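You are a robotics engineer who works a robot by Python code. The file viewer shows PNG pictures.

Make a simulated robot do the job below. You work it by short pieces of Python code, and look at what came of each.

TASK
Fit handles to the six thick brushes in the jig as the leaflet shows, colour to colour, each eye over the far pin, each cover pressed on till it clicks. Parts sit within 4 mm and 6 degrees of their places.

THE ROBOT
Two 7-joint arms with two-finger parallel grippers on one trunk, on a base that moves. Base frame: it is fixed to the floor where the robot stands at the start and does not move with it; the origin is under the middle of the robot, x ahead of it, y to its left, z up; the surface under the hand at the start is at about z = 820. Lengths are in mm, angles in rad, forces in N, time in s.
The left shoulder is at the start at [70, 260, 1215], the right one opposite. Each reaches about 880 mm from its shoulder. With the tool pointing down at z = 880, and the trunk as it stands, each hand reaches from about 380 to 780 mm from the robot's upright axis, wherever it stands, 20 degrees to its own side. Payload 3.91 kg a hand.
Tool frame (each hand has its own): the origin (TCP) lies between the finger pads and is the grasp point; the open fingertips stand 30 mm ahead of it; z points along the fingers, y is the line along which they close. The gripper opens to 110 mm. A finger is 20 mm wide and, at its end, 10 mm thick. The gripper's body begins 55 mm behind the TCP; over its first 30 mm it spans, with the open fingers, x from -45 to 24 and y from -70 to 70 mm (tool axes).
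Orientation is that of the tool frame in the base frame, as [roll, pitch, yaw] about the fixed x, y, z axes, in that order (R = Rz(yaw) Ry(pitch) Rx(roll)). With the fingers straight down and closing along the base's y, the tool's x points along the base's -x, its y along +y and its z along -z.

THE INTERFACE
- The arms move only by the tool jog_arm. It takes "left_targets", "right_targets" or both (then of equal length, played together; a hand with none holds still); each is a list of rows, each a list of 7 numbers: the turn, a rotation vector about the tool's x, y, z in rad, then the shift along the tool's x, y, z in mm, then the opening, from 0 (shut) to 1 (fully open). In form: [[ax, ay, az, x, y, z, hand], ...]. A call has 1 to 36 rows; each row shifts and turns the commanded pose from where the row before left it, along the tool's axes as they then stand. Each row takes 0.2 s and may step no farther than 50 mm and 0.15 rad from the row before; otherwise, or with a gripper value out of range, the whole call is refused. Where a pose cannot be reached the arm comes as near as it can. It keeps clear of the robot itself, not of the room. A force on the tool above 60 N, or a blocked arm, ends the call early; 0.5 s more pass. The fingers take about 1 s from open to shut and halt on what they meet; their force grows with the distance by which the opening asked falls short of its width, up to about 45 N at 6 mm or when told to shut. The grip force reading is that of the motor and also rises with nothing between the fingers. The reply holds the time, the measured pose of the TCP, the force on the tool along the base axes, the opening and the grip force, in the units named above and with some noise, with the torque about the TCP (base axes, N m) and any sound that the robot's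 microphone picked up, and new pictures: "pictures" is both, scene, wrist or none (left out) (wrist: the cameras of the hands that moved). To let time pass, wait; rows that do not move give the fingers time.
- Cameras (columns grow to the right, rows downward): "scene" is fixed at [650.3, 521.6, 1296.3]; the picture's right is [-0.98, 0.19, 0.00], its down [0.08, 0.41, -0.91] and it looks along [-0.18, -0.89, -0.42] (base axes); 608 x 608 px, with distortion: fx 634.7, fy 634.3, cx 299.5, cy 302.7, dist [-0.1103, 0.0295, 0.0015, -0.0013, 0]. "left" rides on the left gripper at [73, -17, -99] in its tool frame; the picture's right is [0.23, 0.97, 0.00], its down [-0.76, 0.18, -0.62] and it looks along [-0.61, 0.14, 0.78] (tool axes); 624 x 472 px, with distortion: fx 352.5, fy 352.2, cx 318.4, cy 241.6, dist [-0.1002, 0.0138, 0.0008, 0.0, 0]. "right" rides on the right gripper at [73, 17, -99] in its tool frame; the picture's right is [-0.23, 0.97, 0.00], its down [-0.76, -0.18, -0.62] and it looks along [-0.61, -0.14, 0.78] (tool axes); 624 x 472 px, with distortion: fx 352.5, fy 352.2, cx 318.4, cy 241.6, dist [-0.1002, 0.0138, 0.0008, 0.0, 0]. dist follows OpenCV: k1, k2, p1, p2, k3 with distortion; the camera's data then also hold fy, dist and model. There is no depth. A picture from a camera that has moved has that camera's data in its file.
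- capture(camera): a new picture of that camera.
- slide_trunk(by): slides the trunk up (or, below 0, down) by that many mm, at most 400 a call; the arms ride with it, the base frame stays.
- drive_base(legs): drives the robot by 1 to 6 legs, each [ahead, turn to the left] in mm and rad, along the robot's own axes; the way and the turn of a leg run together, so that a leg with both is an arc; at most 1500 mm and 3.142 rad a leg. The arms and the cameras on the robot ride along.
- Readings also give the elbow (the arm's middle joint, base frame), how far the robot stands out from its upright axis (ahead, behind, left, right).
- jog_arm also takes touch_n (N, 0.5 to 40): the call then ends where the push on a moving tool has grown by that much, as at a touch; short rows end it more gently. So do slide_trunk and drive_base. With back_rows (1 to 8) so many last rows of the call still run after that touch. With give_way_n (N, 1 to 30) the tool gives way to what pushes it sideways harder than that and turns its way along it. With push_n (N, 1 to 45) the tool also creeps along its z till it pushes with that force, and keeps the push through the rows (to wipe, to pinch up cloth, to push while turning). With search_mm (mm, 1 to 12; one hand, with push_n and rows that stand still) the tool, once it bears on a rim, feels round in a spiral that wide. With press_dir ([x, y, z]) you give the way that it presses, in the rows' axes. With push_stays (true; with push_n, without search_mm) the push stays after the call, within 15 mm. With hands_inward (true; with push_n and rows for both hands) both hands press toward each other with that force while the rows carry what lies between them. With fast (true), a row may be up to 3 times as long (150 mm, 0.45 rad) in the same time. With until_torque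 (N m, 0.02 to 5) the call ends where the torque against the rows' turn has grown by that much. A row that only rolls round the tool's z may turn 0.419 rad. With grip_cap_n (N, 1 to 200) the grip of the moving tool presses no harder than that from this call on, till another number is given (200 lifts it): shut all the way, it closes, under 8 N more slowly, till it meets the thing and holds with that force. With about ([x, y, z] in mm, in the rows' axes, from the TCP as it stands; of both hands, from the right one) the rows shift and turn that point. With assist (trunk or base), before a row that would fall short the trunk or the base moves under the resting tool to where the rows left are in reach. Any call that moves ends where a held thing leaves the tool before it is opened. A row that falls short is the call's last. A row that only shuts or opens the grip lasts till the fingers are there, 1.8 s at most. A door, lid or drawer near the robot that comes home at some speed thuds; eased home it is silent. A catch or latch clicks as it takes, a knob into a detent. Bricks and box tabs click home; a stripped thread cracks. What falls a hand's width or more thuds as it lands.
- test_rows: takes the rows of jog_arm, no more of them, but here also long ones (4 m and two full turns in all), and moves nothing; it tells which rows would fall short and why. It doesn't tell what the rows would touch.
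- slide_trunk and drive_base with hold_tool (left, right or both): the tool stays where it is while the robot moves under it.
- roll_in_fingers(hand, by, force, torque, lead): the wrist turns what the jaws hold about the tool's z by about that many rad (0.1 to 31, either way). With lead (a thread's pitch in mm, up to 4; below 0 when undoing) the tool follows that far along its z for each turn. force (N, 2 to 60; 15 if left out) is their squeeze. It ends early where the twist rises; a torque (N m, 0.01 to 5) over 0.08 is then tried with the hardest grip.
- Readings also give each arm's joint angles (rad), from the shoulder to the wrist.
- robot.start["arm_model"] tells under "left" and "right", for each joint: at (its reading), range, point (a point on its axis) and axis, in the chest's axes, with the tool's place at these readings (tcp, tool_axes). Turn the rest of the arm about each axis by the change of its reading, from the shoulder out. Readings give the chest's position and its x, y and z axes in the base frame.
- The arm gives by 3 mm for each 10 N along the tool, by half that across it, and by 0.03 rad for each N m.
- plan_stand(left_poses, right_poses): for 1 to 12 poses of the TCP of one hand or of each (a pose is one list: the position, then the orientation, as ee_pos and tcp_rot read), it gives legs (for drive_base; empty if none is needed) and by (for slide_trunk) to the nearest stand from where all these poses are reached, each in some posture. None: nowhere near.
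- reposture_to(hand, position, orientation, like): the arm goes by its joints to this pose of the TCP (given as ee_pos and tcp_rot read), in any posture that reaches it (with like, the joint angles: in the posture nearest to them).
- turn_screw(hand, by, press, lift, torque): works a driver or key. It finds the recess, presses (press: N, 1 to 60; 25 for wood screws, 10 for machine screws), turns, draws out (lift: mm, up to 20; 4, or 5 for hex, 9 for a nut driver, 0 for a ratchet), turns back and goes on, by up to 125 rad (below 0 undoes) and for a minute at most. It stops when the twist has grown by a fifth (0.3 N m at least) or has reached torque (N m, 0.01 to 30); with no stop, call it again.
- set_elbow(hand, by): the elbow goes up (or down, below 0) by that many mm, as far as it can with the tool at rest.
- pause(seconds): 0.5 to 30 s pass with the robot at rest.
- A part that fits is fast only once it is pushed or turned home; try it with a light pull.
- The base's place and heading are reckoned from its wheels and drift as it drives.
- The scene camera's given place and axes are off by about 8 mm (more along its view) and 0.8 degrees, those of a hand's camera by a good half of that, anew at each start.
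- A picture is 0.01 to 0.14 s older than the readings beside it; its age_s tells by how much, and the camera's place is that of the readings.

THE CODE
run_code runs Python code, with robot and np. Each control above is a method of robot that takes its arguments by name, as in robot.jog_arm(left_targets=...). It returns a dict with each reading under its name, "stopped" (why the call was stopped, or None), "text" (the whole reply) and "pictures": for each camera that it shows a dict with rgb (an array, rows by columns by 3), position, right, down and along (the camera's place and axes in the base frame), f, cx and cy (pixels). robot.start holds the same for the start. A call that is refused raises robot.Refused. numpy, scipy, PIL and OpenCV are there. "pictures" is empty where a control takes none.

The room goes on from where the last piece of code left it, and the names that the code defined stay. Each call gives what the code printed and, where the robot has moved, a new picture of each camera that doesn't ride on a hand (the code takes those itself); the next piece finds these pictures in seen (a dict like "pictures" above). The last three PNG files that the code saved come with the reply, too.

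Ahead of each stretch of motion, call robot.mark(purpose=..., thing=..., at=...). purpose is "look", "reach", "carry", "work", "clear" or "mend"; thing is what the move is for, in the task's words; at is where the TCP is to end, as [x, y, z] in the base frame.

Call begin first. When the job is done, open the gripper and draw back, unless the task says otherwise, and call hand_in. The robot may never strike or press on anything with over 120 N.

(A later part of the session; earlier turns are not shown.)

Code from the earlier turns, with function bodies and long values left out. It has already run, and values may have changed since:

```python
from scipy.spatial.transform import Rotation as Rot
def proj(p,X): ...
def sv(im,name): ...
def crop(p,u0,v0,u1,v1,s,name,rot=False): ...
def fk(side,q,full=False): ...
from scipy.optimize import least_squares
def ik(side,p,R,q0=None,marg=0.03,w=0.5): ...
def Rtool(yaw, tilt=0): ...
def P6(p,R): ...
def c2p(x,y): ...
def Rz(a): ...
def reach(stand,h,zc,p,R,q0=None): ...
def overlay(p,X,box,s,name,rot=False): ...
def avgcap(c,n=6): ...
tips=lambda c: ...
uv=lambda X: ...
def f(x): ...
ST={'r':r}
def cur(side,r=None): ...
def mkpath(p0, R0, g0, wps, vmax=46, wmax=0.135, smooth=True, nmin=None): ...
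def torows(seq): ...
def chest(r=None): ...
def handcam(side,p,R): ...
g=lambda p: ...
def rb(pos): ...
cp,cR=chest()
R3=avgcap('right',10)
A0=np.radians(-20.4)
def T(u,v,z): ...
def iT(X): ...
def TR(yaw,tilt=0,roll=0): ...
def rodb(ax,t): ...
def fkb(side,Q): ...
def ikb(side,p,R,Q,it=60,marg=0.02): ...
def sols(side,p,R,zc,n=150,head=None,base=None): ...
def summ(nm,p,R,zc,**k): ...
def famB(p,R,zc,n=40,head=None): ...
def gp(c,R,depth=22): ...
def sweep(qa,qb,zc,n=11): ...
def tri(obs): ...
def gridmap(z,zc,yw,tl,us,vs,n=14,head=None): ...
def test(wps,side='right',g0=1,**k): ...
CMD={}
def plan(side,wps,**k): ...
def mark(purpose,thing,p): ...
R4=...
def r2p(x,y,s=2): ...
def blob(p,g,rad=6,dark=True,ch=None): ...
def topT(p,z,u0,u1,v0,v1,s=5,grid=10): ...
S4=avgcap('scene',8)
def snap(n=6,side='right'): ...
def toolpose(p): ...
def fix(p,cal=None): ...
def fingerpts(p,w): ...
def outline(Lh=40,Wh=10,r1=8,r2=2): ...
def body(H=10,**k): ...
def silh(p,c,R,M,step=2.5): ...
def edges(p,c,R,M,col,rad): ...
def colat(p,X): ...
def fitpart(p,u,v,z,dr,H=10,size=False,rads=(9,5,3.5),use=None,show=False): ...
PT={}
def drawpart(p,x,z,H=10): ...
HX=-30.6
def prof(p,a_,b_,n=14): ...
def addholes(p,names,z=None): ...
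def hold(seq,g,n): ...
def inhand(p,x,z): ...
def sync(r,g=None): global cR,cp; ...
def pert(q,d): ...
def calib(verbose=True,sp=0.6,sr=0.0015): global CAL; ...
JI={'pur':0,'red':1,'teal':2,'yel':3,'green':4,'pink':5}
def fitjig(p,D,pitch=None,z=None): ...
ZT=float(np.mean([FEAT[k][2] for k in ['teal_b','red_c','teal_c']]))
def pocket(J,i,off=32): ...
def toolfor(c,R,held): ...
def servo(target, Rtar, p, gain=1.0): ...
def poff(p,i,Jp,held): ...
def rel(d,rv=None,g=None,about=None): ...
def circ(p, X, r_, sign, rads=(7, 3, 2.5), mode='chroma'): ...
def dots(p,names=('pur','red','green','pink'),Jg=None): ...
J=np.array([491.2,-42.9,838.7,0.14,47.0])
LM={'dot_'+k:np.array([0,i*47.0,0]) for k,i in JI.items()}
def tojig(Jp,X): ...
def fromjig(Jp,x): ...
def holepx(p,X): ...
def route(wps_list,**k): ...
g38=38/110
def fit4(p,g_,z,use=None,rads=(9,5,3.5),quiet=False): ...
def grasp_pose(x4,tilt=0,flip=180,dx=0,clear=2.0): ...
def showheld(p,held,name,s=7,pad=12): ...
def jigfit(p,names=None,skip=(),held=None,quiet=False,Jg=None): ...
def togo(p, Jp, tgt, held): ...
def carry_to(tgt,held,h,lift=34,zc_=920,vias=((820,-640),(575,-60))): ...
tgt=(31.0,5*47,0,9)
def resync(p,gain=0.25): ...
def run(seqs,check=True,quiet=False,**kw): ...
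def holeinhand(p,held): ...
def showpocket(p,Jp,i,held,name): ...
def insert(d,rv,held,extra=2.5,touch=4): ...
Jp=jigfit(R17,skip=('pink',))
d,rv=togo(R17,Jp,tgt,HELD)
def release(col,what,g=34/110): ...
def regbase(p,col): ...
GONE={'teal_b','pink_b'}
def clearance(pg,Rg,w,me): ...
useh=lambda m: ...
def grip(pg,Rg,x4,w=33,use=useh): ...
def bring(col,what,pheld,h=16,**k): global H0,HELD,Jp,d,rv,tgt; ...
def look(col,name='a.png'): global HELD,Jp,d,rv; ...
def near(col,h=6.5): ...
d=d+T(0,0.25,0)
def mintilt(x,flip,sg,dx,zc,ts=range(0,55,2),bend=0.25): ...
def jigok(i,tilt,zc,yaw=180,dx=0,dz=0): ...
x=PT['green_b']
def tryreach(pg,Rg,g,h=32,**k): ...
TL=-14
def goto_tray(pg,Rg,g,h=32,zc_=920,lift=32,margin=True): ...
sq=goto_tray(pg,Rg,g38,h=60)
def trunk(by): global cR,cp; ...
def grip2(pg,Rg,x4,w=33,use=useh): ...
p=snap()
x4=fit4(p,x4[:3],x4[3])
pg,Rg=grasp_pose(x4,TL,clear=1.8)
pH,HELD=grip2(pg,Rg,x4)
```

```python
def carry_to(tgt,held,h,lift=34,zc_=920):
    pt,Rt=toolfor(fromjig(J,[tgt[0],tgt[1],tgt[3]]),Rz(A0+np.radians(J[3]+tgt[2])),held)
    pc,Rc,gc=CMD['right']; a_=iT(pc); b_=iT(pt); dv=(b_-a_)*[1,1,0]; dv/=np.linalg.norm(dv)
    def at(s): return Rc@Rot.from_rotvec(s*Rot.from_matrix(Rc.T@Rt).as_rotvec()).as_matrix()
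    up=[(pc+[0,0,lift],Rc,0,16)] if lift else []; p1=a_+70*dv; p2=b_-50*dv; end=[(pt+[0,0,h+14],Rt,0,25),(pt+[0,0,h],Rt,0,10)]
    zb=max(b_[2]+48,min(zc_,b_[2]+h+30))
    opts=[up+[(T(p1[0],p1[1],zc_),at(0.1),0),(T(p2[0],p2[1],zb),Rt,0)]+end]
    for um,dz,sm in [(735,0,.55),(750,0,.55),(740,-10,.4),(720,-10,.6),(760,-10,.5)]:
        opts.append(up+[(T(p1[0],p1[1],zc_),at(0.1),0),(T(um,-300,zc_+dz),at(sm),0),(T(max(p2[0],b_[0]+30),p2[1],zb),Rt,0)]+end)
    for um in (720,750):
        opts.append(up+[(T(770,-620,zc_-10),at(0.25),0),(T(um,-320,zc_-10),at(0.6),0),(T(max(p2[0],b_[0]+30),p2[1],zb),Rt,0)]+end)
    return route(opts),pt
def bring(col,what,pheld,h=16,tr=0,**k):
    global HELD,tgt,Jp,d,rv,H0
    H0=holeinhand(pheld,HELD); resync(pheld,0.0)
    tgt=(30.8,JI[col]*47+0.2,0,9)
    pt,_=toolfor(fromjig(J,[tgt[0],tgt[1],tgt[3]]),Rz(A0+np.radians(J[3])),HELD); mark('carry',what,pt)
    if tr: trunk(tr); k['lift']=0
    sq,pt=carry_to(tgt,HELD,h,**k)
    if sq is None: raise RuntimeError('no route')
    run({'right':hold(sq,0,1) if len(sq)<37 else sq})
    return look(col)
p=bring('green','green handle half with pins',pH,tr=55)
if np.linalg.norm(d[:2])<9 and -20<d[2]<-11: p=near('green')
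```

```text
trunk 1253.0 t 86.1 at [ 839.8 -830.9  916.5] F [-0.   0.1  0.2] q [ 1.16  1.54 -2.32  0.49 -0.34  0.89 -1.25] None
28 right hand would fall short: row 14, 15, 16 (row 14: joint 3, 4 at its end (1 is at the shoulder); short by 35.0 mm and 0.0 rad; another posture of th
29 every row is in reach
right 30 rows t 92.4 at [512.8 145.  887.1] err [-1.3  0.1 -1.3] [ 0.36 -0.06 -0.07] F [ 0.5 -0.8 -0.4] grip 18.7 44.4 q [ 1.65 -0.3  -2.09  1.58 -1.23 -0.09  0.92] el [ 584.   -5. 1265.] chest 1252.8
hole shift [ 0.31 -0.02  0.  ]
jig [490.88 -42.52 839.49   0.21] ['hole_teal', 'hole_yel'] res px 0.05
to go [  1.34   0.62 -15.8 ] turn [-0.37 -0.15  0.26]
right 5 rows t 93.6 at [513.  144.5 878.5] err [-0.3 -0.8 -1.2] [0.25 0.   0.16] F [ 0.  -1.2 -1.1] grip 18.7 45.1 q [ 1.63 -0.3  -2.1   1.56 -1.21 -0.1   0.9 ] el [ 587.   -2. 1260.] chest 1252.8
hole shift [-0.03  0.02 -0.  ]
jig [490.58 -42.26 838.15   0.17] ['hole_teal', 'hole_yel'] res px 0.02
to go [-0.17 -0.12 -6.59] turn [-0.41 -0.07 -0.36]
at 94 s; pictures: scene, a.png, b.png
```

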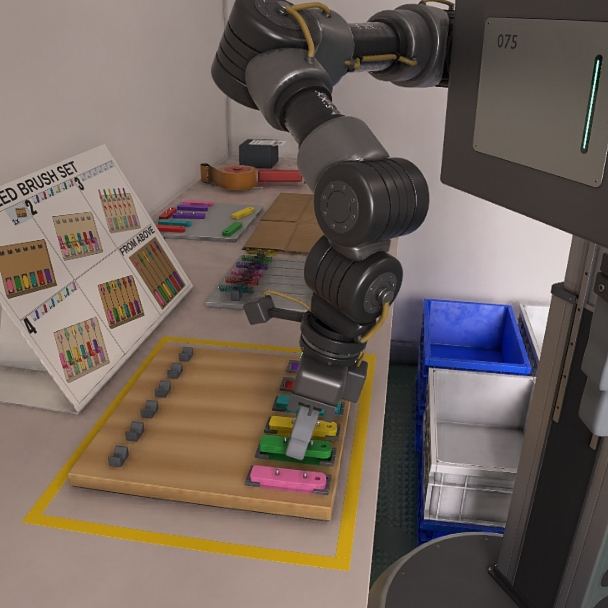

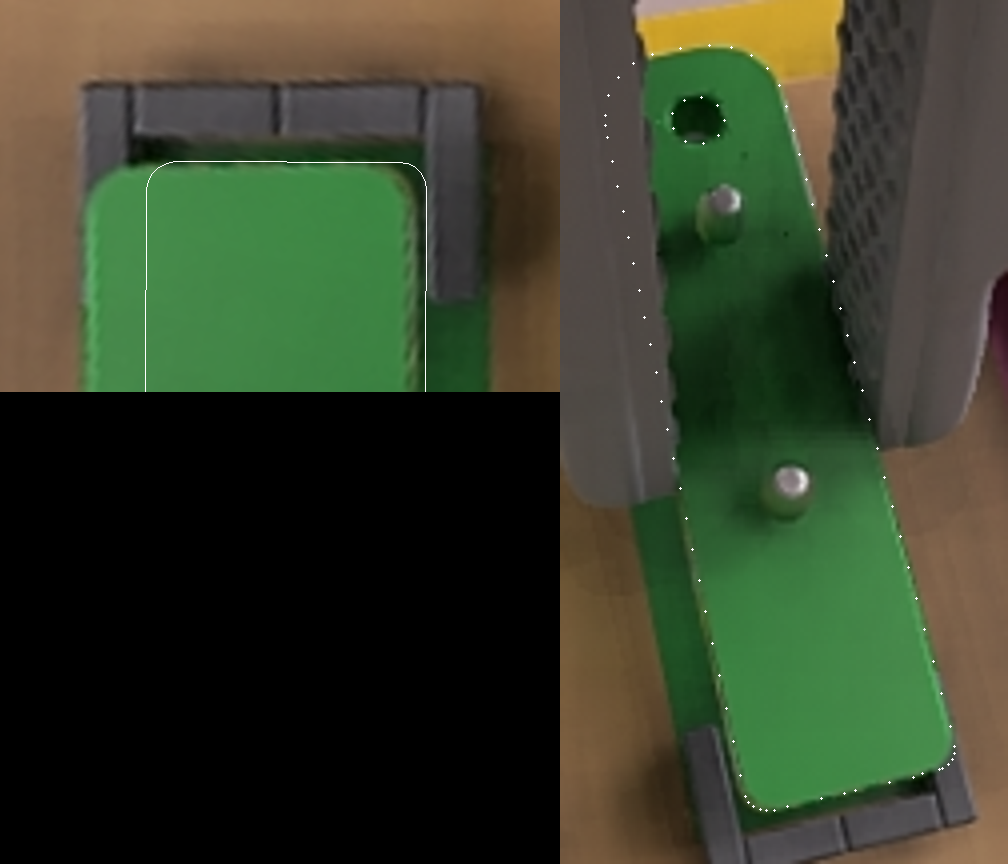

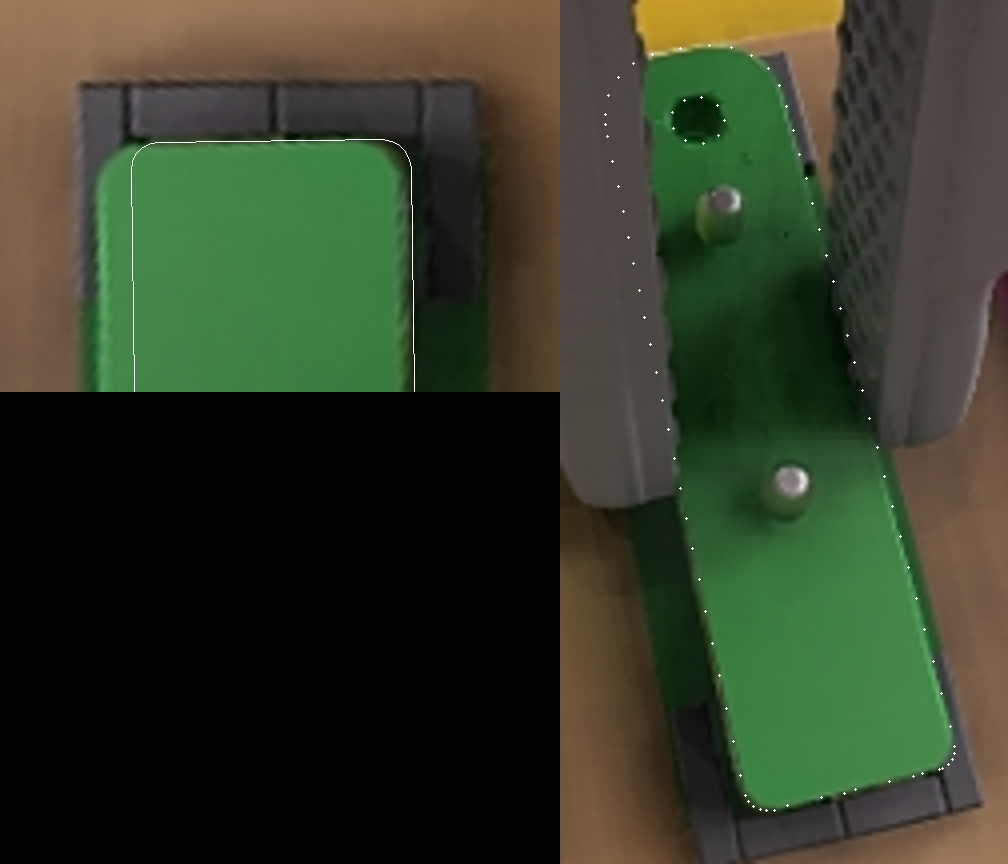

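```python
d[:2]=0
r=insert(d,rv*0.4,HELD); p=look('green')
```

```text
right 8 rows t 95.8 at [513.  144.7 872. ] err [-0.2 -0.8  2.7] [0.25 0.   0.19] F [-0.  -0.5  0. ] grip 18.7 45.2 q [ 1.62 -0.3  -2.11  1.55 -1.21 -0.1   0.89] el [ 584.   -4. 1253.] chest 1252.8
  | stopped in row 8 (right hand): the force on the tool changed by as much as was asked; the commanded pose now lies on the row's line, as far along as the tool got
hole shift [ 0.02  0.04 -0.  ]
jig [492.25 -41.5  837.51   0.21] ['hole_teal', 'hole_yel'] res px 0.04
to go [-0.37 -0.34 -0.31] turn [-0.36  0.09 -0.26]
at 96 s; pictures: scene, a.png
```

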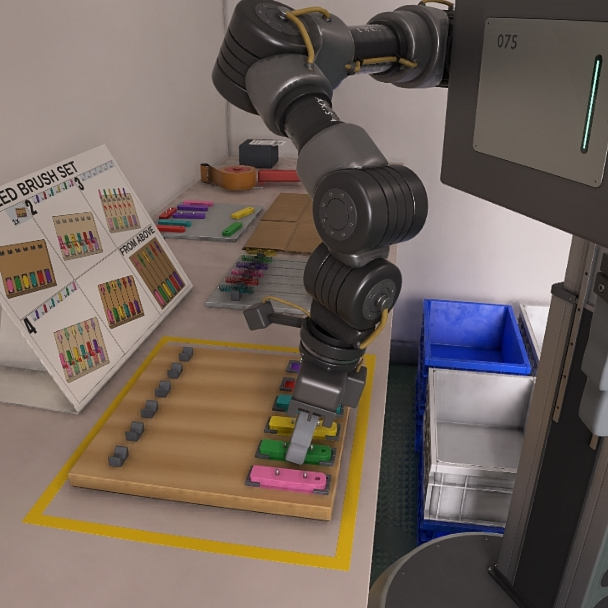

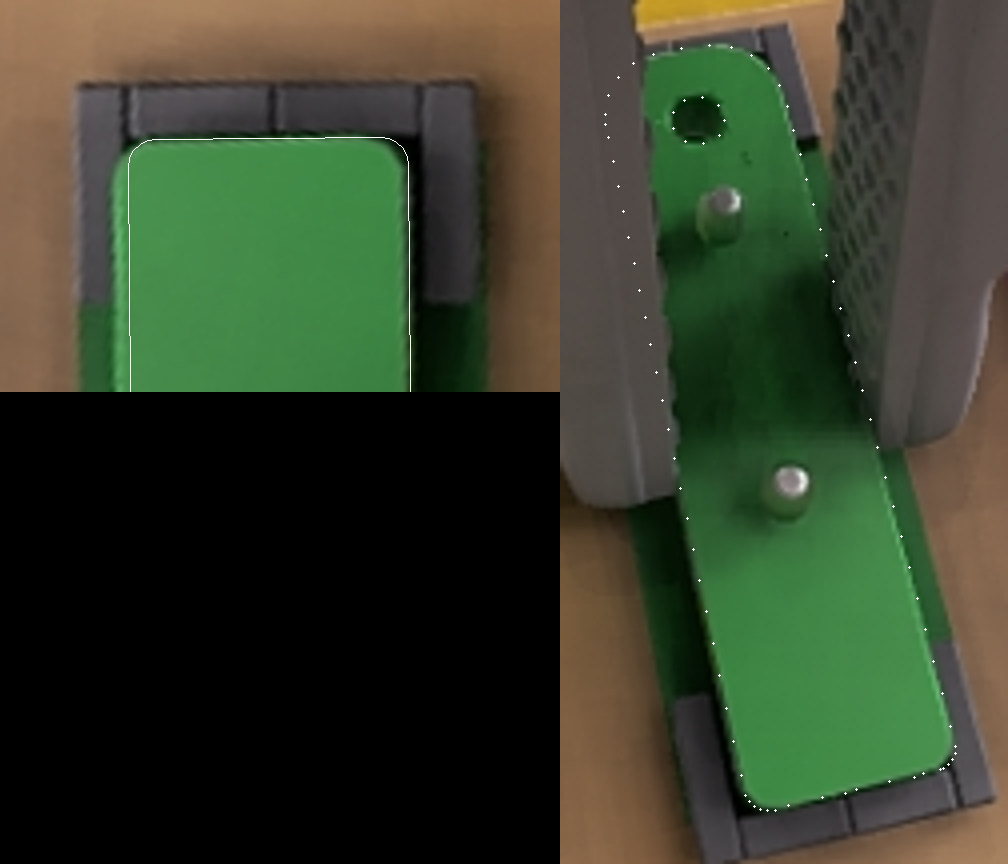

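```python
p=release('green','green handle half with pins'); regbase(p,'green')
x=PT['pur_b']
for TL in [18,21,24]:
    pg,Rg=grasp_pose((x[0],x[1],x[2],ZT),TL,dx=6); sq=tryreach(pg,Rg,g38)
    if sq: break
print(TL,clearance(pg,Rg,34,'pur_b'))
if sq:
    mark('reach','purple handle half with pins',pg)
    r=run({'right':sq})
    p=snap(8); crop(p,0,0,624,472,2,'b.png',True); R21=p
    x4=fit4(p,PT['pur_b'],ZT,rads=(12,6,3.5)); resync(p,0); pg,Rg=grasp_pose(x4,TL,dx=6,clear=1.8); print(iT(pg-CMD['right'][0]))
```

```text
jig [492.63 -42.66 838.7    0.14] ['hole_teal'] res px 0.0
hole [ 0.25 -1.07  9.  ] 2.9752245037249736 0.05248330177510496
fit4 [522.55 144.62   0.71 846.37] n 48 med 0.2
base in jig [-0.63 -0.79 -1.33] 0.5708502754152397
30 every row is in reach
  grasp: every row is in reach
18 {}
right 30 rows t 102.8 at [ 928.  -726.5  892.8] err [-0.9 -2.  -0.5] [ 0.38 -0.12  0.15] F [-0.2 -0.4  0.1] grip 38.6 0.1 q [ 1.31  1.4  -2.21  0.54 -0.53  0.71  1.73] el [ 646. -574. 1208.] chest 1252.2
fit4 [ 944.38 -723.46  186.37  836.96] n 82 med 0.19
[  1.94   0.93 -30.98]
at 103 s; pictures: scene, a.png, b.png
```

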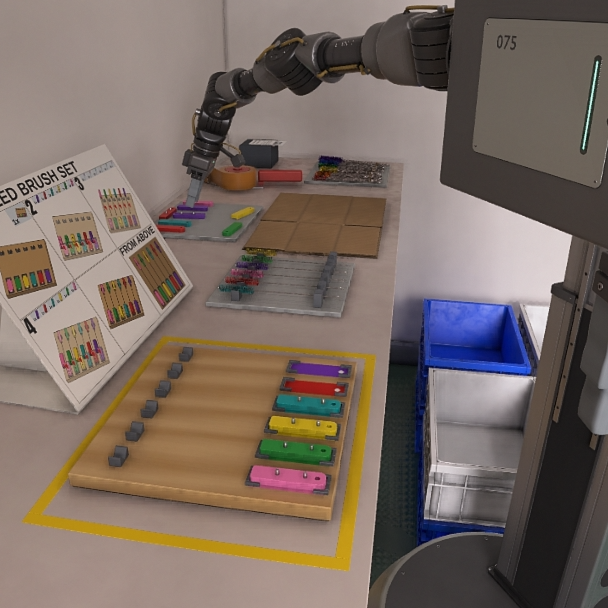

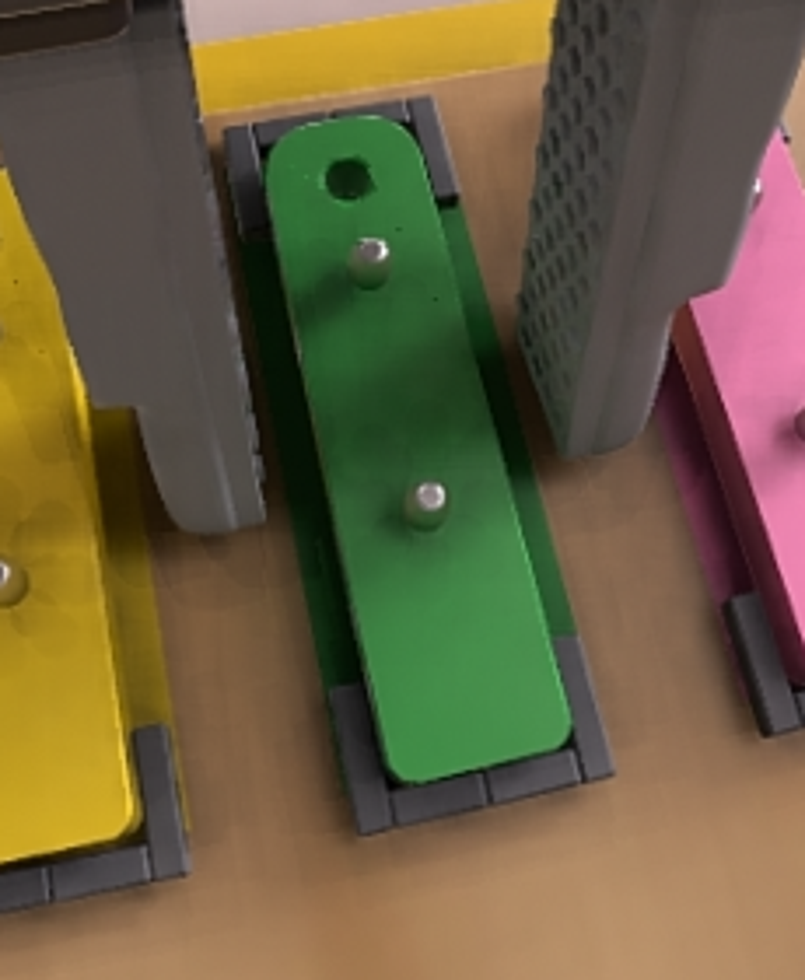

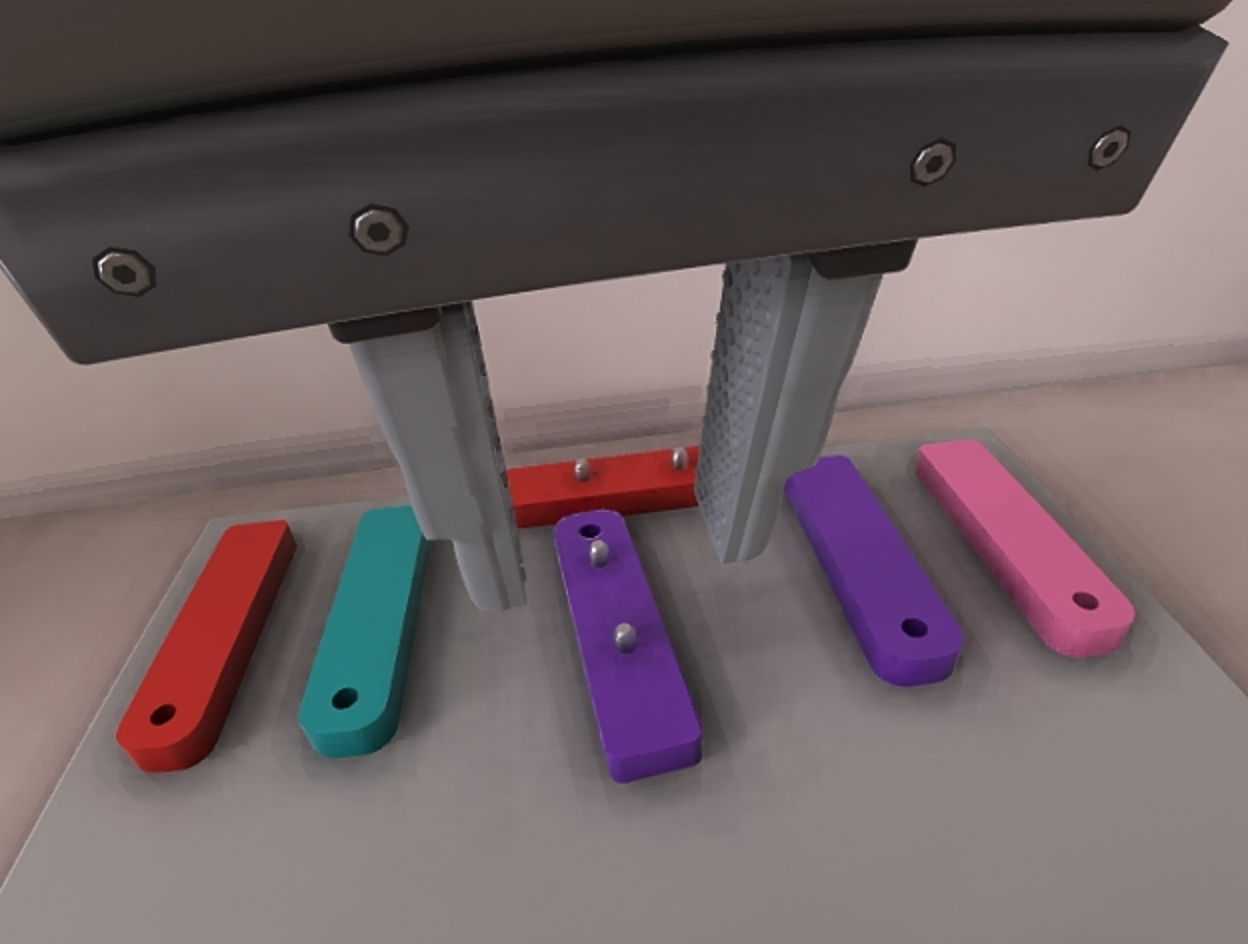

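```python
LM['hole_green']=np.array([0.45,188.4,9])
im1=topT(fix(R21),819,1020,1120,-640,-520,5,10); im2=topT(fix(R4),819,1020,1120,-700,-580,5,10); im3=topT(fix(R3),819,1020,1120,-600,-480,5,10)
sv(np.vstack([np.hstack([im1,im2]),np.hstack([im3,topT(fix(S4),819,1020,1120,-1050,-930,5,10)])]),'b.png')
for k in ['pur_c','pink_c','teal_c','red_c']: print(k,end=' '); fitpart(R21,*PT[k][:2],ZT,PT[k][2],H=0.01)
pH,HELD=grip(pg,Rg,x4); GONE.add('pur_b')
```

```text
pur_c fit [ 956.06 -788.39   -0.57   40.     11.9 ] n 67 med 0.05  hole in part [-29.92  -1.83]
pink_c fit [ 956.01 -832.98   -0.58   40.     10.01] n 74 med 0.14  hole in part [-30.33  -0.02]
teal_c fit [ 957.82 -662.25   -0.72   40.      9.99] n 69 med 0.08  hole in part [-30.4    0.08]
red_c fit [ 958.31 -619.54   -0.65   40.      9.99] n 82 med 0.08  hole in part [-30.42   0.1 ]
right 7 rows t 104.9 at [ 929.3 -724.6  861.8] err [0.1 0.5 0.4] [ 0.38 -0.12  0.31] F [ 0.5 -0.2 -0.3] grip 18.8 44.9 q [ 1.05  1.34 -2.12  0.46 -0.33  0.77  1.9 ] el [ 651. -566. 1180.] chest 1252.2
fit4 [ 945.36 -723.67  186.24  837.02] n 37 med 0.24
in hand [-6.79  0.09 27.88] x-axis [ 0.95  0.01 -0.31] z [-0.31  0.01 -0.95]
hole [-30.61   0.1   -0.  ]
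at 105 s; pictures: scene, b.png, a.png
```

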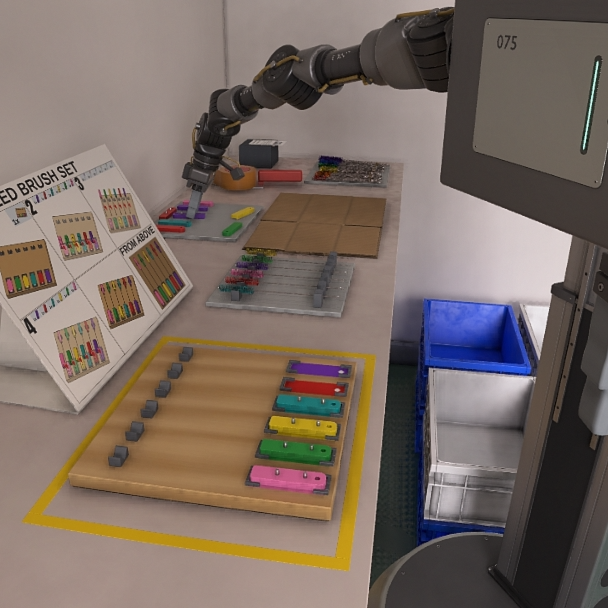

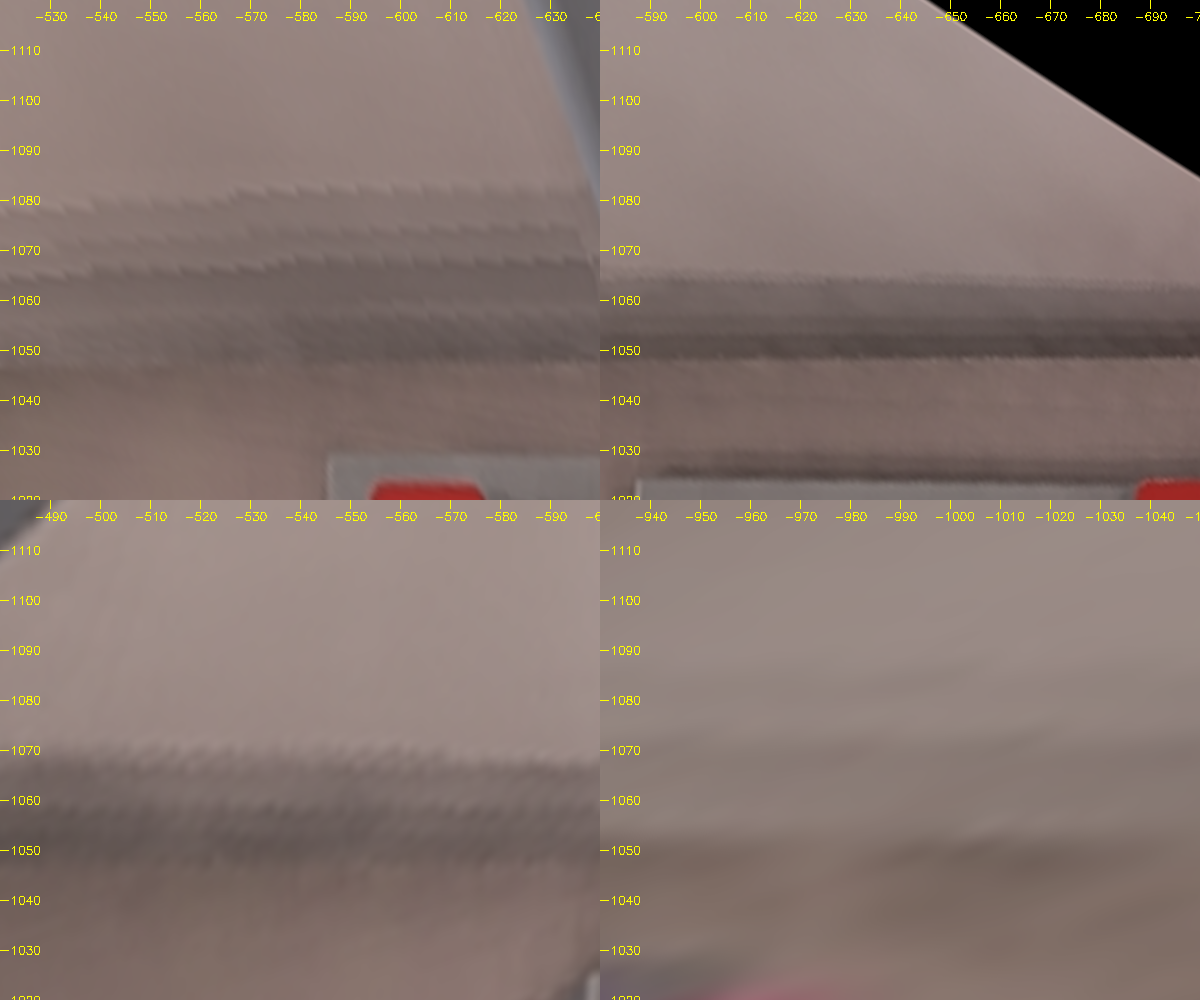

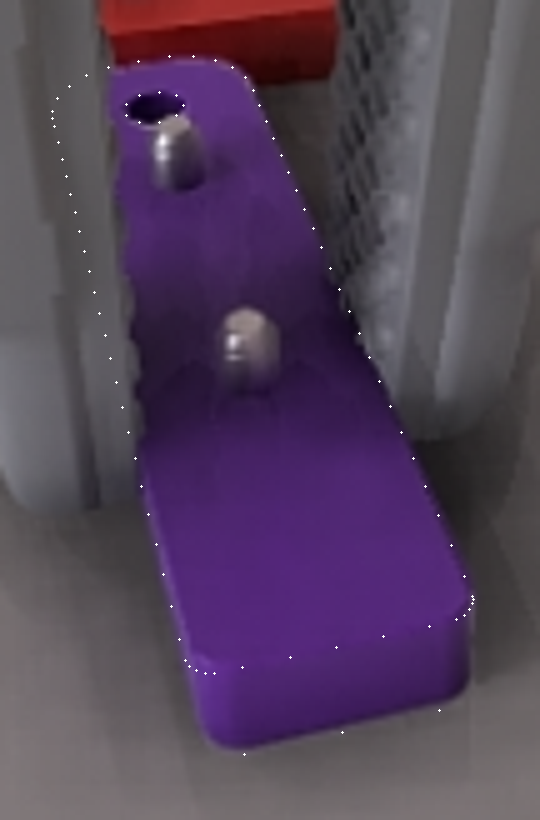

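```python
def fitheld(p,held,H=9,free_pitch=False,usef=None,rads=(4,3),wh=3):
    q=fix(p); t,Rt=toolpose(p); c0,R0h=held; M=body(H)
    def pose(y):
        Rh=R0h@Rot.from_rotvec([0,y[4],y[3]]).as_matrix(); ch=c0+R0h@y[:3]; return ch,Rh
    y=np.zeros(5); c,R=t+Rt@c0,Rt@R0h; col=colat(q,np.array([(i,j,0) for i in range(10,36,5) for j in(-5,0,5)])@R.T+c)
    hp,_,_=holepx(p,c+R@[HX-0.1,0,0])
    for rad in rads:
        ch,Rh=pose(y); m,e,n=edges(q,t+Rt@ch,Rt@Rh,M,col,rad); k=(usef or useh)(m); m,e,n=m[k],e[k],n[k]
        def f(y):
            ch,Rh=pose(y); c,R=t+Rt@ch,Rt@Rh
            return np.r_[((proj(q,m@R.T+c)-e)*n).sum(1),wh*(proj(q,c+R@[HX-0.1,0,0])[0]-hp),y[2]*0.3,y[4]*(20 if free_pitch else 1e4)]
        s=least_squares(f,y,loss='cauchy',f_scale=0.6); y=s.x
    ch,Rh=pose(y); print('held',ch,'yaw',np.degrees(Rh[1,0]).round(2),'dpitch',np.degrees(y[4]).round(2),'med',np.median(np.abs(s.fun)).round(2),len(m)); return ch,Rh
print(np.degrees(HELD[1][1,0]))
H2=fitheld(pH,HELD); a_=showheld(pH,H2,None,7)
im=np.clip(a_.astype(float)*1.6,0,255).astype(np.uint8); sv(im,'a.png')
```

```text
0.3285294057978561
held [-8.27 -0.4  29.84] yaw 0.11 dpitch 0.0 med 0.16 49
at 105 s; pictures: a.png
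```

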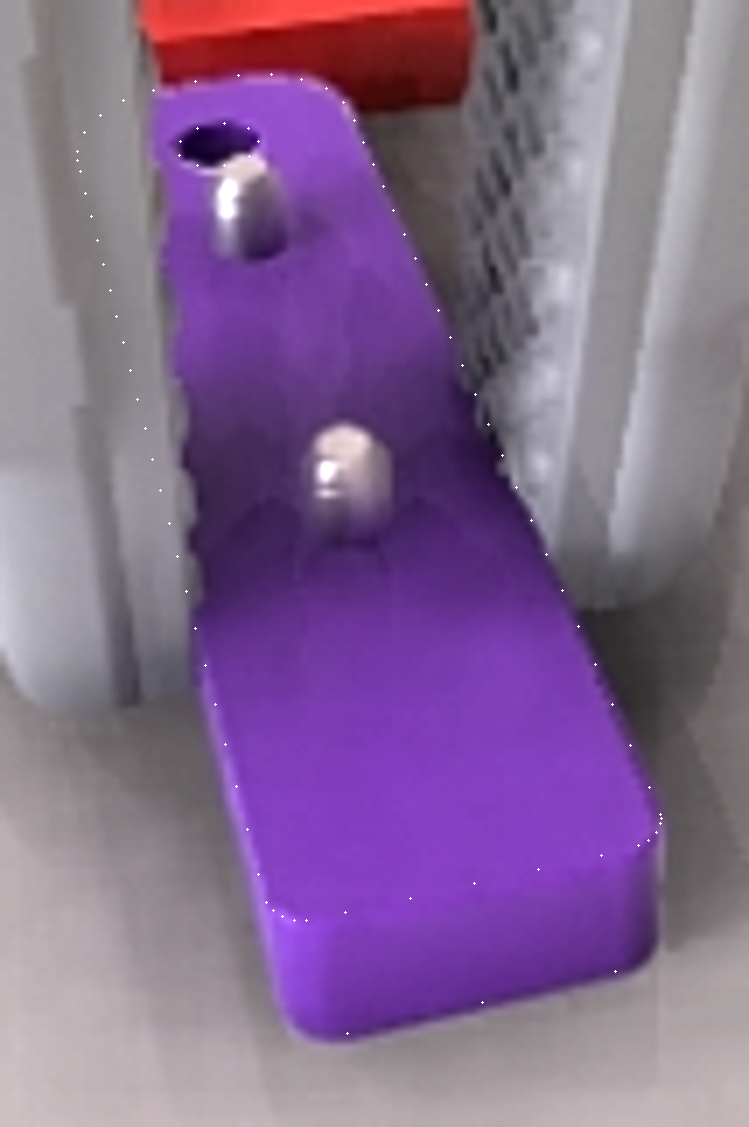

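```python
HELD=(0.8*H2[0]+0.2*HELD[0],H2[1])
p=bring('pur','purple handle half with pins',pH)
if np.linalg.norm(d[:2])<9 and -20<d[2]<-11: p=near('pur')
crop(p,0,0,624,472,2,'c.png',True)
```

```text
33 every row is in reach
right 34 rows t 111.9 at [537.8 -41.6 890.3] err [-1.   1.   1.1] [ 0.31 -0.11  0.01] F [-0.3 -0.4 -0.8] grip 18.8 44.9 q [ 1.49  0.45 -1.88  2.08 -1.11  0.03  0.62] el [ 737. -234. 1213.] chest 1252.0
hole shift [0.28 0.08 0.  ]
jig [489.17 -43.78 837.09   0.09] ['hole_teal', 'hole_yel', 'hole_green'] res px 0.2
to go [ -0.88   0.17 -18.68] turn [-0.35  0.12  0.08]
right 6 rows t 113.2 at [537.2 -41.9 879. ] err [0.7 2.  0.9] [ 0.31 -0.11 -0.06] F [-0.2  0.2  0.2] grip 18.8 45.3 q [ 1.47  0.45 -1.89  2.05 -1.11  0.01  0.6 ] el [ 740. -234. 1201.] chest 1252.0
hole shift [0. 0. 0.]
bad hole_green 2.89 0.24
jig [490.59 -43.   838.01   0.1 ] ['hole_teal', 'hole_yel'] res px 0.08
to go [-0.56 -1.07 -6.69] turn [-0.29  0.04  0.07]
at 113 s; pictures: scene, a.png, b.png, c.png
```

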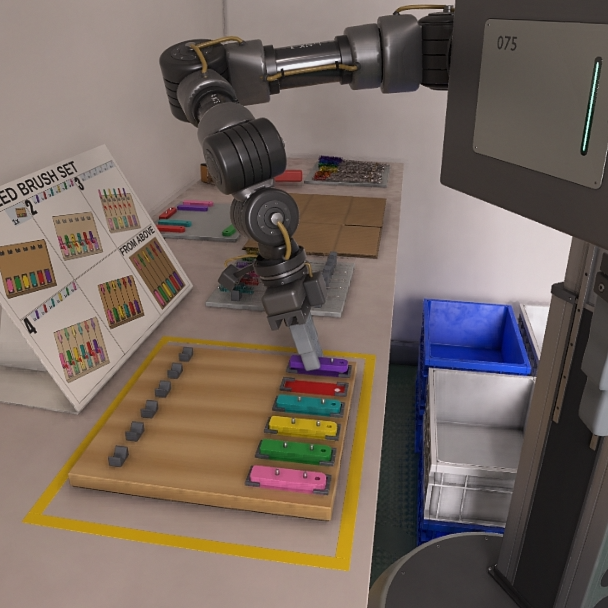

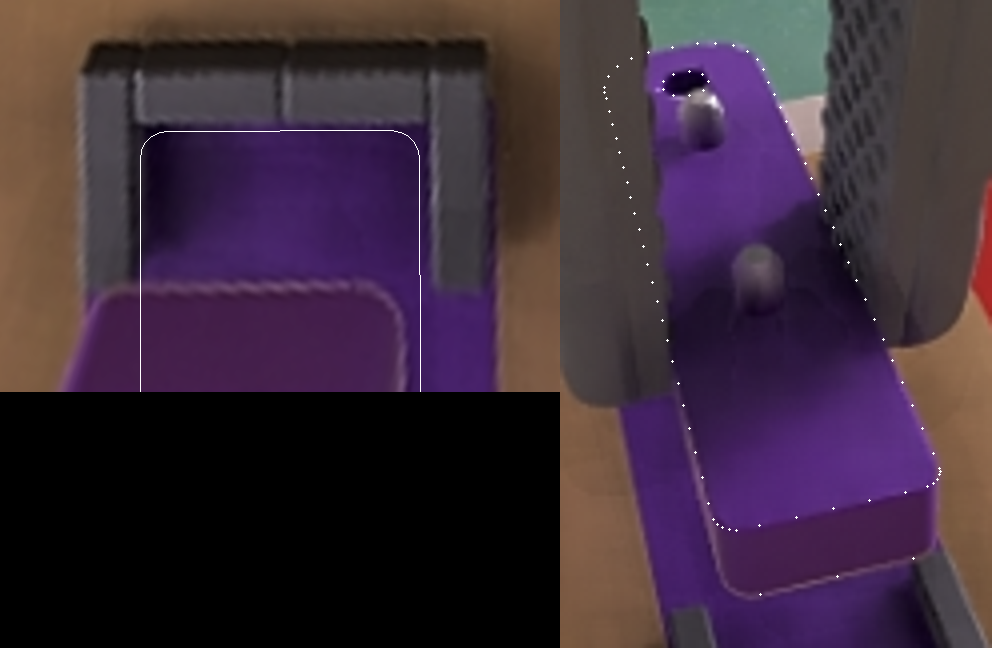

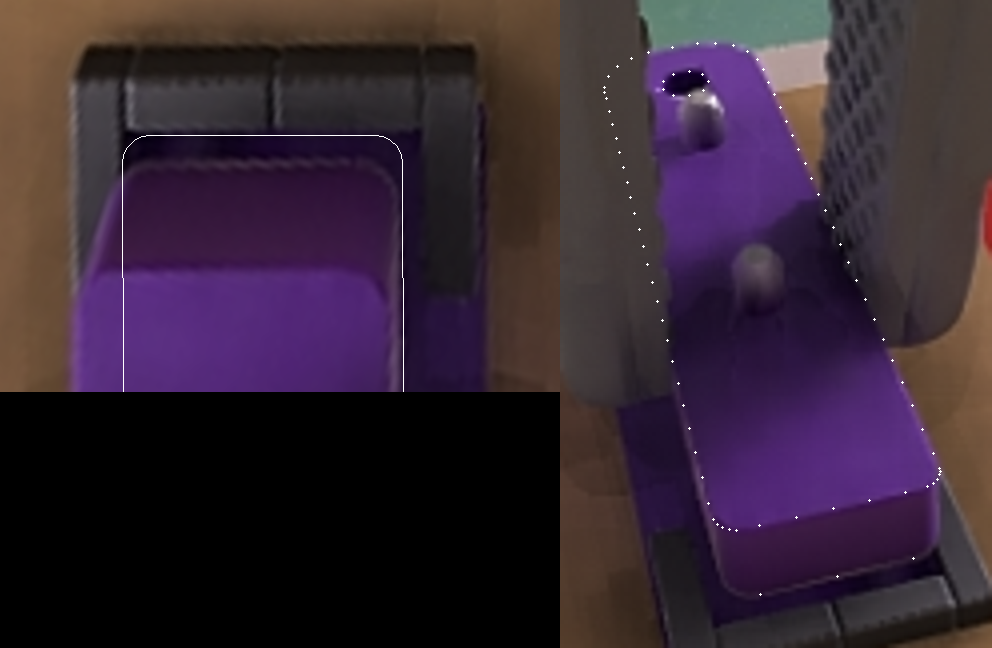

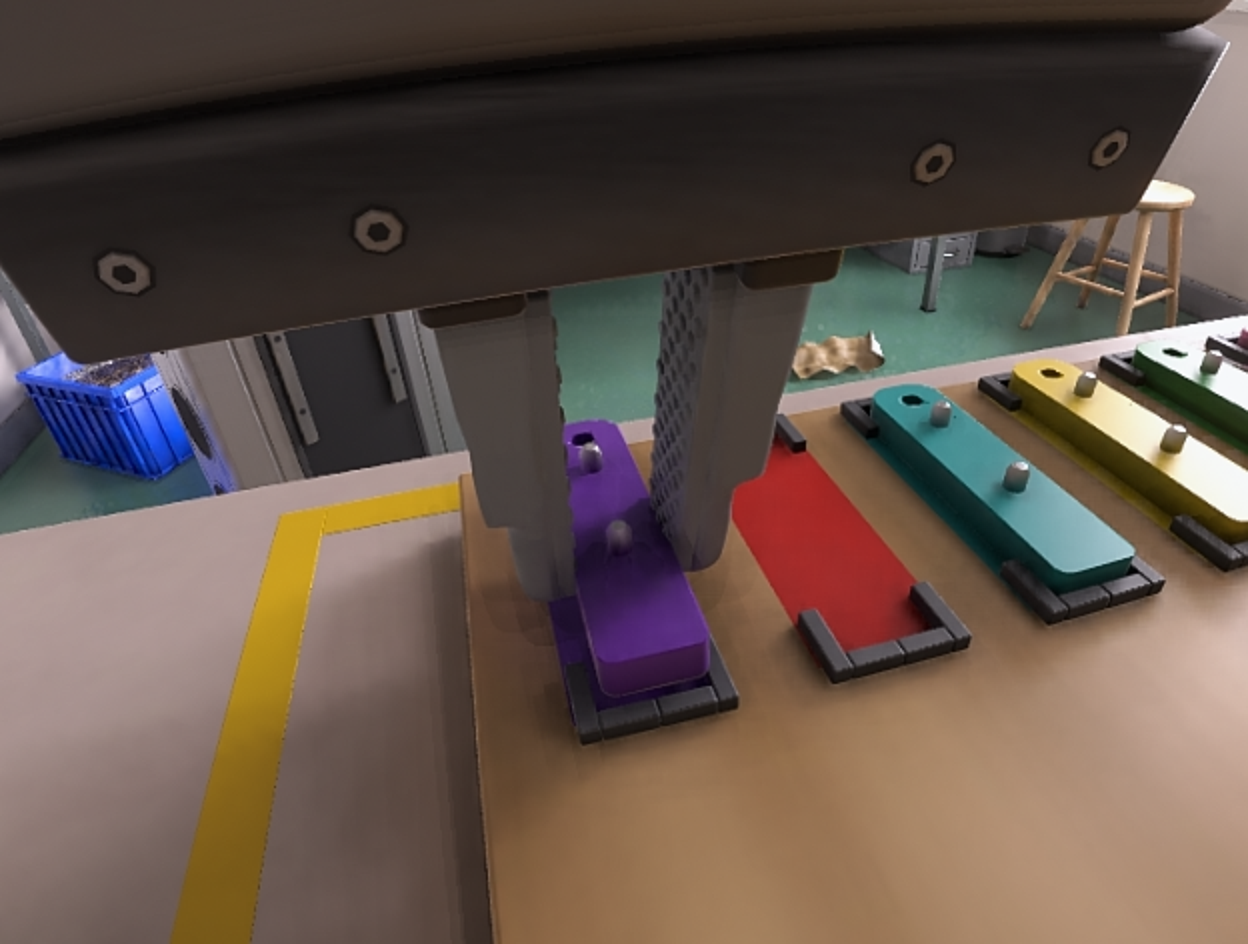

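```python
d=T(-0.25,-0.65,d[2])
r=insert(d,rv*0,HELD); p=look('pur')
```

```text
right 8 rows t 114.9 at [536.3 -41.2 876.8] err [-1.9  1.4  6.8] [ 0.31 -0.11 -0.06] F [-0.1 -0.   0.3] grip 18.8 45.5 q [ 1.46  0.45 -1.89  2.05 -1.1   0.01  0.59] el [ 737. -232. 1201.] chest 1252.0
  | stopped in row 6 (right hand): the force on the tool changed by as much as was asked; the commanded pose now lies on the row's line, as far along as the tool got
hole shift [ 0.01 -0.    0.  ]
jig [488.63 -42.06 836.34   0.1 ] ['hole_teal', 'hole_yel', 'hole_green'] res px 0.26
to go [-1.36 -0.32 -4.98] turn [-0.33  0.04  0.02]
at 115 s; pictures: scene, a.png
```

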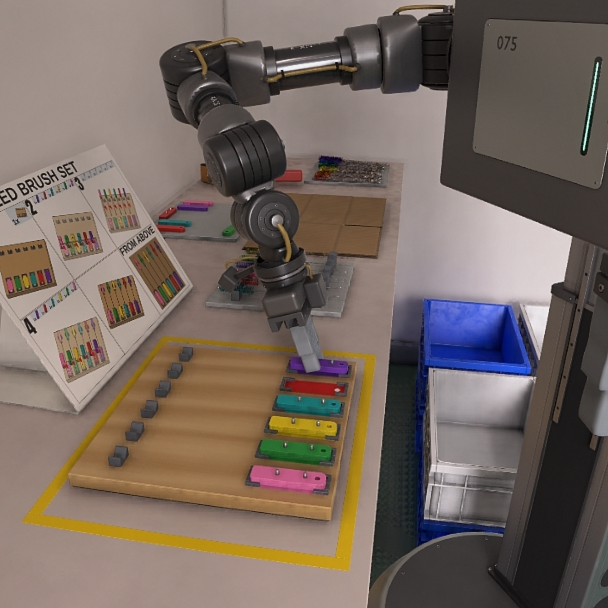

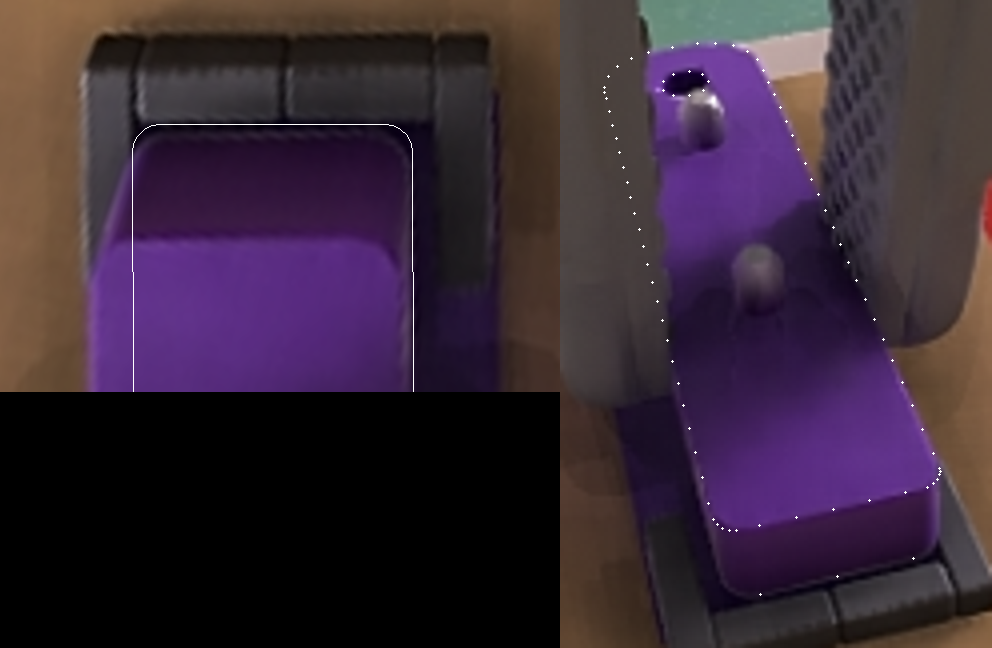

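```python
d=T(0,-0.95,-4.6)
r=insert(d,rv*0,HELD); p=look('pur')
```

```text
right 7 rows t 116.7 at [537.6 -42.9 874.3] err [ 0.3 -0.2  5.6] [ 0.31 -0.11 -0.06] F [ 0.8 -0.2  1. ] grip 18.8 44.6 q [ 1.45  0.45 -1.89  2.04 -1.1   0.    0.58] el [ 739. -231. 1200.] chest 1252.0
  | stopped in row 7 (right hand): the force on the tool changed by as much as was asked; the commanded pose now lies on the row's line, as far along as the tool got
hole shift [-0.27  0.14  0.  ]
bad hole_green 3.34 0.6
jig [490.22 -41.77 838.88   0.1 ] ['hole_teal', 'hole_yel'] res px 0.05
to go [-0.15 -0.4  -0.1 ] turn [-0.41  0.07  0.12]
at 117 s; pictures: scene, a.png
```

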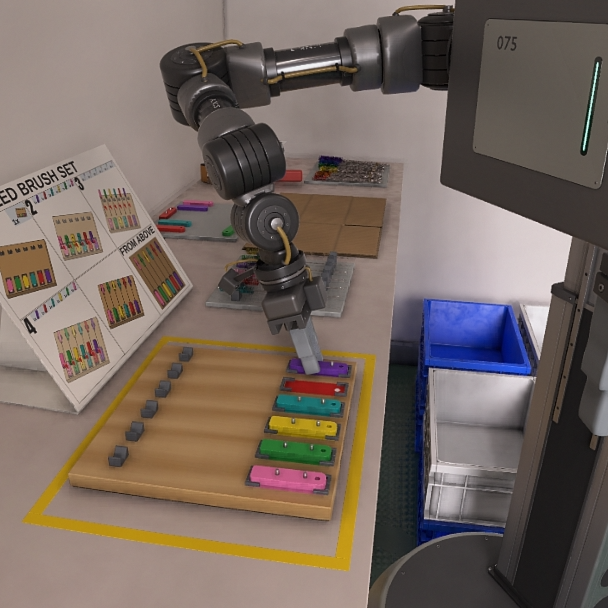

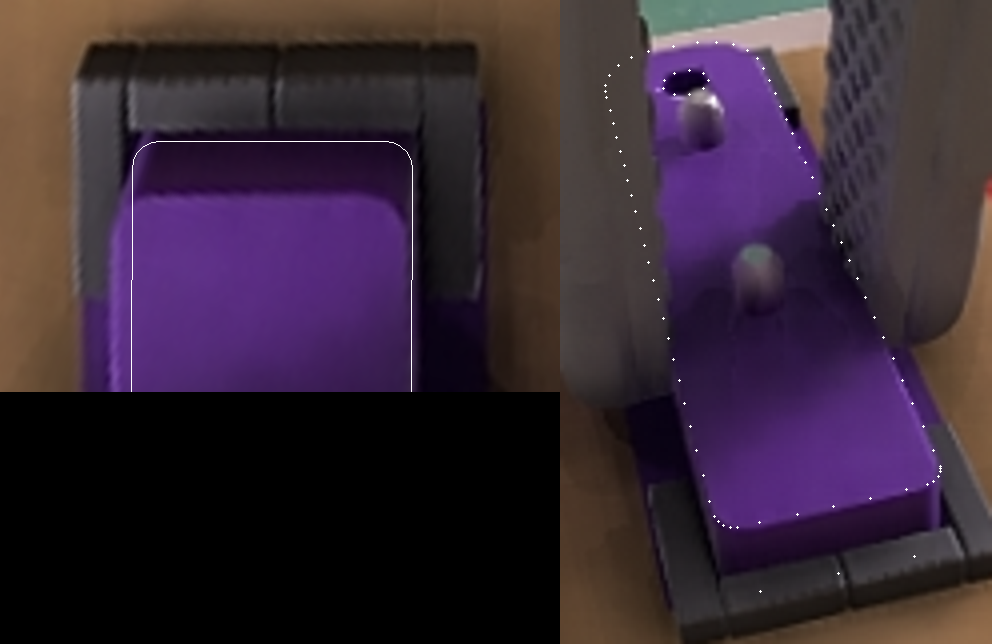

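```python
p=release('pur','purple handle half with pins'); R22=p; crop(p,200,40,430,320,3.5,'a.png',True)
LM.pop('dot_pur'); LM['hole_pur']=np.array([0.3,0.2,9])
def end_grasp(x4,tilt,du=1.8,clear=2.3):
    # closing along the half's length; du: the low fingertip corner beyond the half's centre line
    R=TR(x4[2]+90,tilt); ex=Rz(A0+np.radians(x4[2]-90))[:,0]
    low=T(x4[0],x4[1],x4[3])+ex*du+[0,0,-9+clear]
    return low-R@[-10,0,30],R
x=PT['red_b']
for t in [-28,-32,-35]:
    pg,Rg=end_grasp((x[0],x[1],x[2],ZT),t)
    print(t,iT(pg),clearance(pg,Rg,86,'red_b'))
    for zc in [1200,1170,1140,1110]:
        Q,em=famB(pg,Rg,zc,40); print('   ',zc,len(Q),round(em,1),Q[np.argmax(Q[:,3])] if len(Q) else '')
    held=(Rg.T@(T(x[0],x[1],ZT)-pg),Rg.T@Rz(A0+np.radians(x[2])))
    pt,Rt=toolfor(fromjig(J,[31,47,9]),Rz(A0),held)
    for h in (0,50):
        Q,em=famB(pt+[0,0,h],Rt,1252,40); print('    jig',len(Q),round(em,1),Q[np.argsort(Q[:,0])][[0,-1]].ravel() if len(Q) else '')
```

```text
-28 [ 997.71 -731.07  861.11] {'teal_c': np.float64(6.7), 'pur_c': np.float64(3.4)}
    1200 0 7.1 
    1170 35 0.7 [ 1.14  1.26 -2.38  0.18 -0.    0.89 -0.79]
    1140 39 0.0 [ 1.5   1.31 -2.53  0.33 -0.28  0.83 -1.06]
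    1110 35 0.0 [ 1.64  1.3  -2.55  0.3  -0.48  0.84 -1.23]
    jig 31 0.0 [ 1.53 -0.13 -2.06  1.61 -1.45  0.28  2.3   1.79 -0.32 -2.48  1.7  -0.87  0.5   2.49]
    jig 35 0.0 [ 1.65 -0.12 -2.02  1.71 -1.45  0.37  2.35  1.91 -0.29 -2.41  1.79 -0.88  0.56  2.51]
-32 [ 995.54 -731.06  860.67] {'teal_c': np.float64(6.6), 'pur_c': np.float64(3.0)}
    1200 36 0.0 [ 1.04  1.29 -2.17  0.29 -0.04  0.74 -0.91]
    1170 39 0.0 [ 1.46  1.37 -2.52  0.48 -0.11  0.67 -0.96]
    1140 35 0.0 [ 1.7   1.39 -2.54  0.52 -0.37  0.64 -1.2 ]
    1110 32 0.0 [ 1.87  1.39 -2.55  0.49 -0.57  0.62 -1.38]
    jig 29 0.0 [ 1.54 -0.19 -2.12  1.53 -1.45  0.37  2.25  1.76 -0.35 -2.49  1.63 -0.94  0.58  2.44]
    jig 36 0.0 [ 1.66 -0.18 -2.08  1.63 -1.45  0.46  2.3   1.88 -0.32 -2.41  1.71 -0.96  0.63  2.45]
-35 [ 993.95 -731.06  860.24] {'teal_c': np.float64(6.6), 'pur_c': np.float64(2.7)}
    1200 32 0.0 [ 1.13  1.36 -2.19  0.47 -0.04  0.6  -0.96]
    1170 35 0.0 [ 1.55  1.42 -2.54  0.59 -0.12  0.57 -1.02]
    1140 34 0.0 [ 1.81  1.45 -2.55  0.61 -0.39  0.54 -1.27]
    1110 36 0.0 [ 2.01  1.46 -2.55  0.59 -0.6   0.5  -1.45]
    jig 33 0.0 [ 1.55 -0.24 -2.18  1.46 -1.45  0.44  2.21  1.73 -0.38 -2.5   1.56 -0.99  0.65  2.39]
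    jig 29 0.0 [ 1.67 -0.22 -2.13  1.58 -1.45  0.52  2.26  1.89 -0.38 -2.48  1.67 -0.91  0.72  2.45]
at 118 s; pictures: scene, a.png
```

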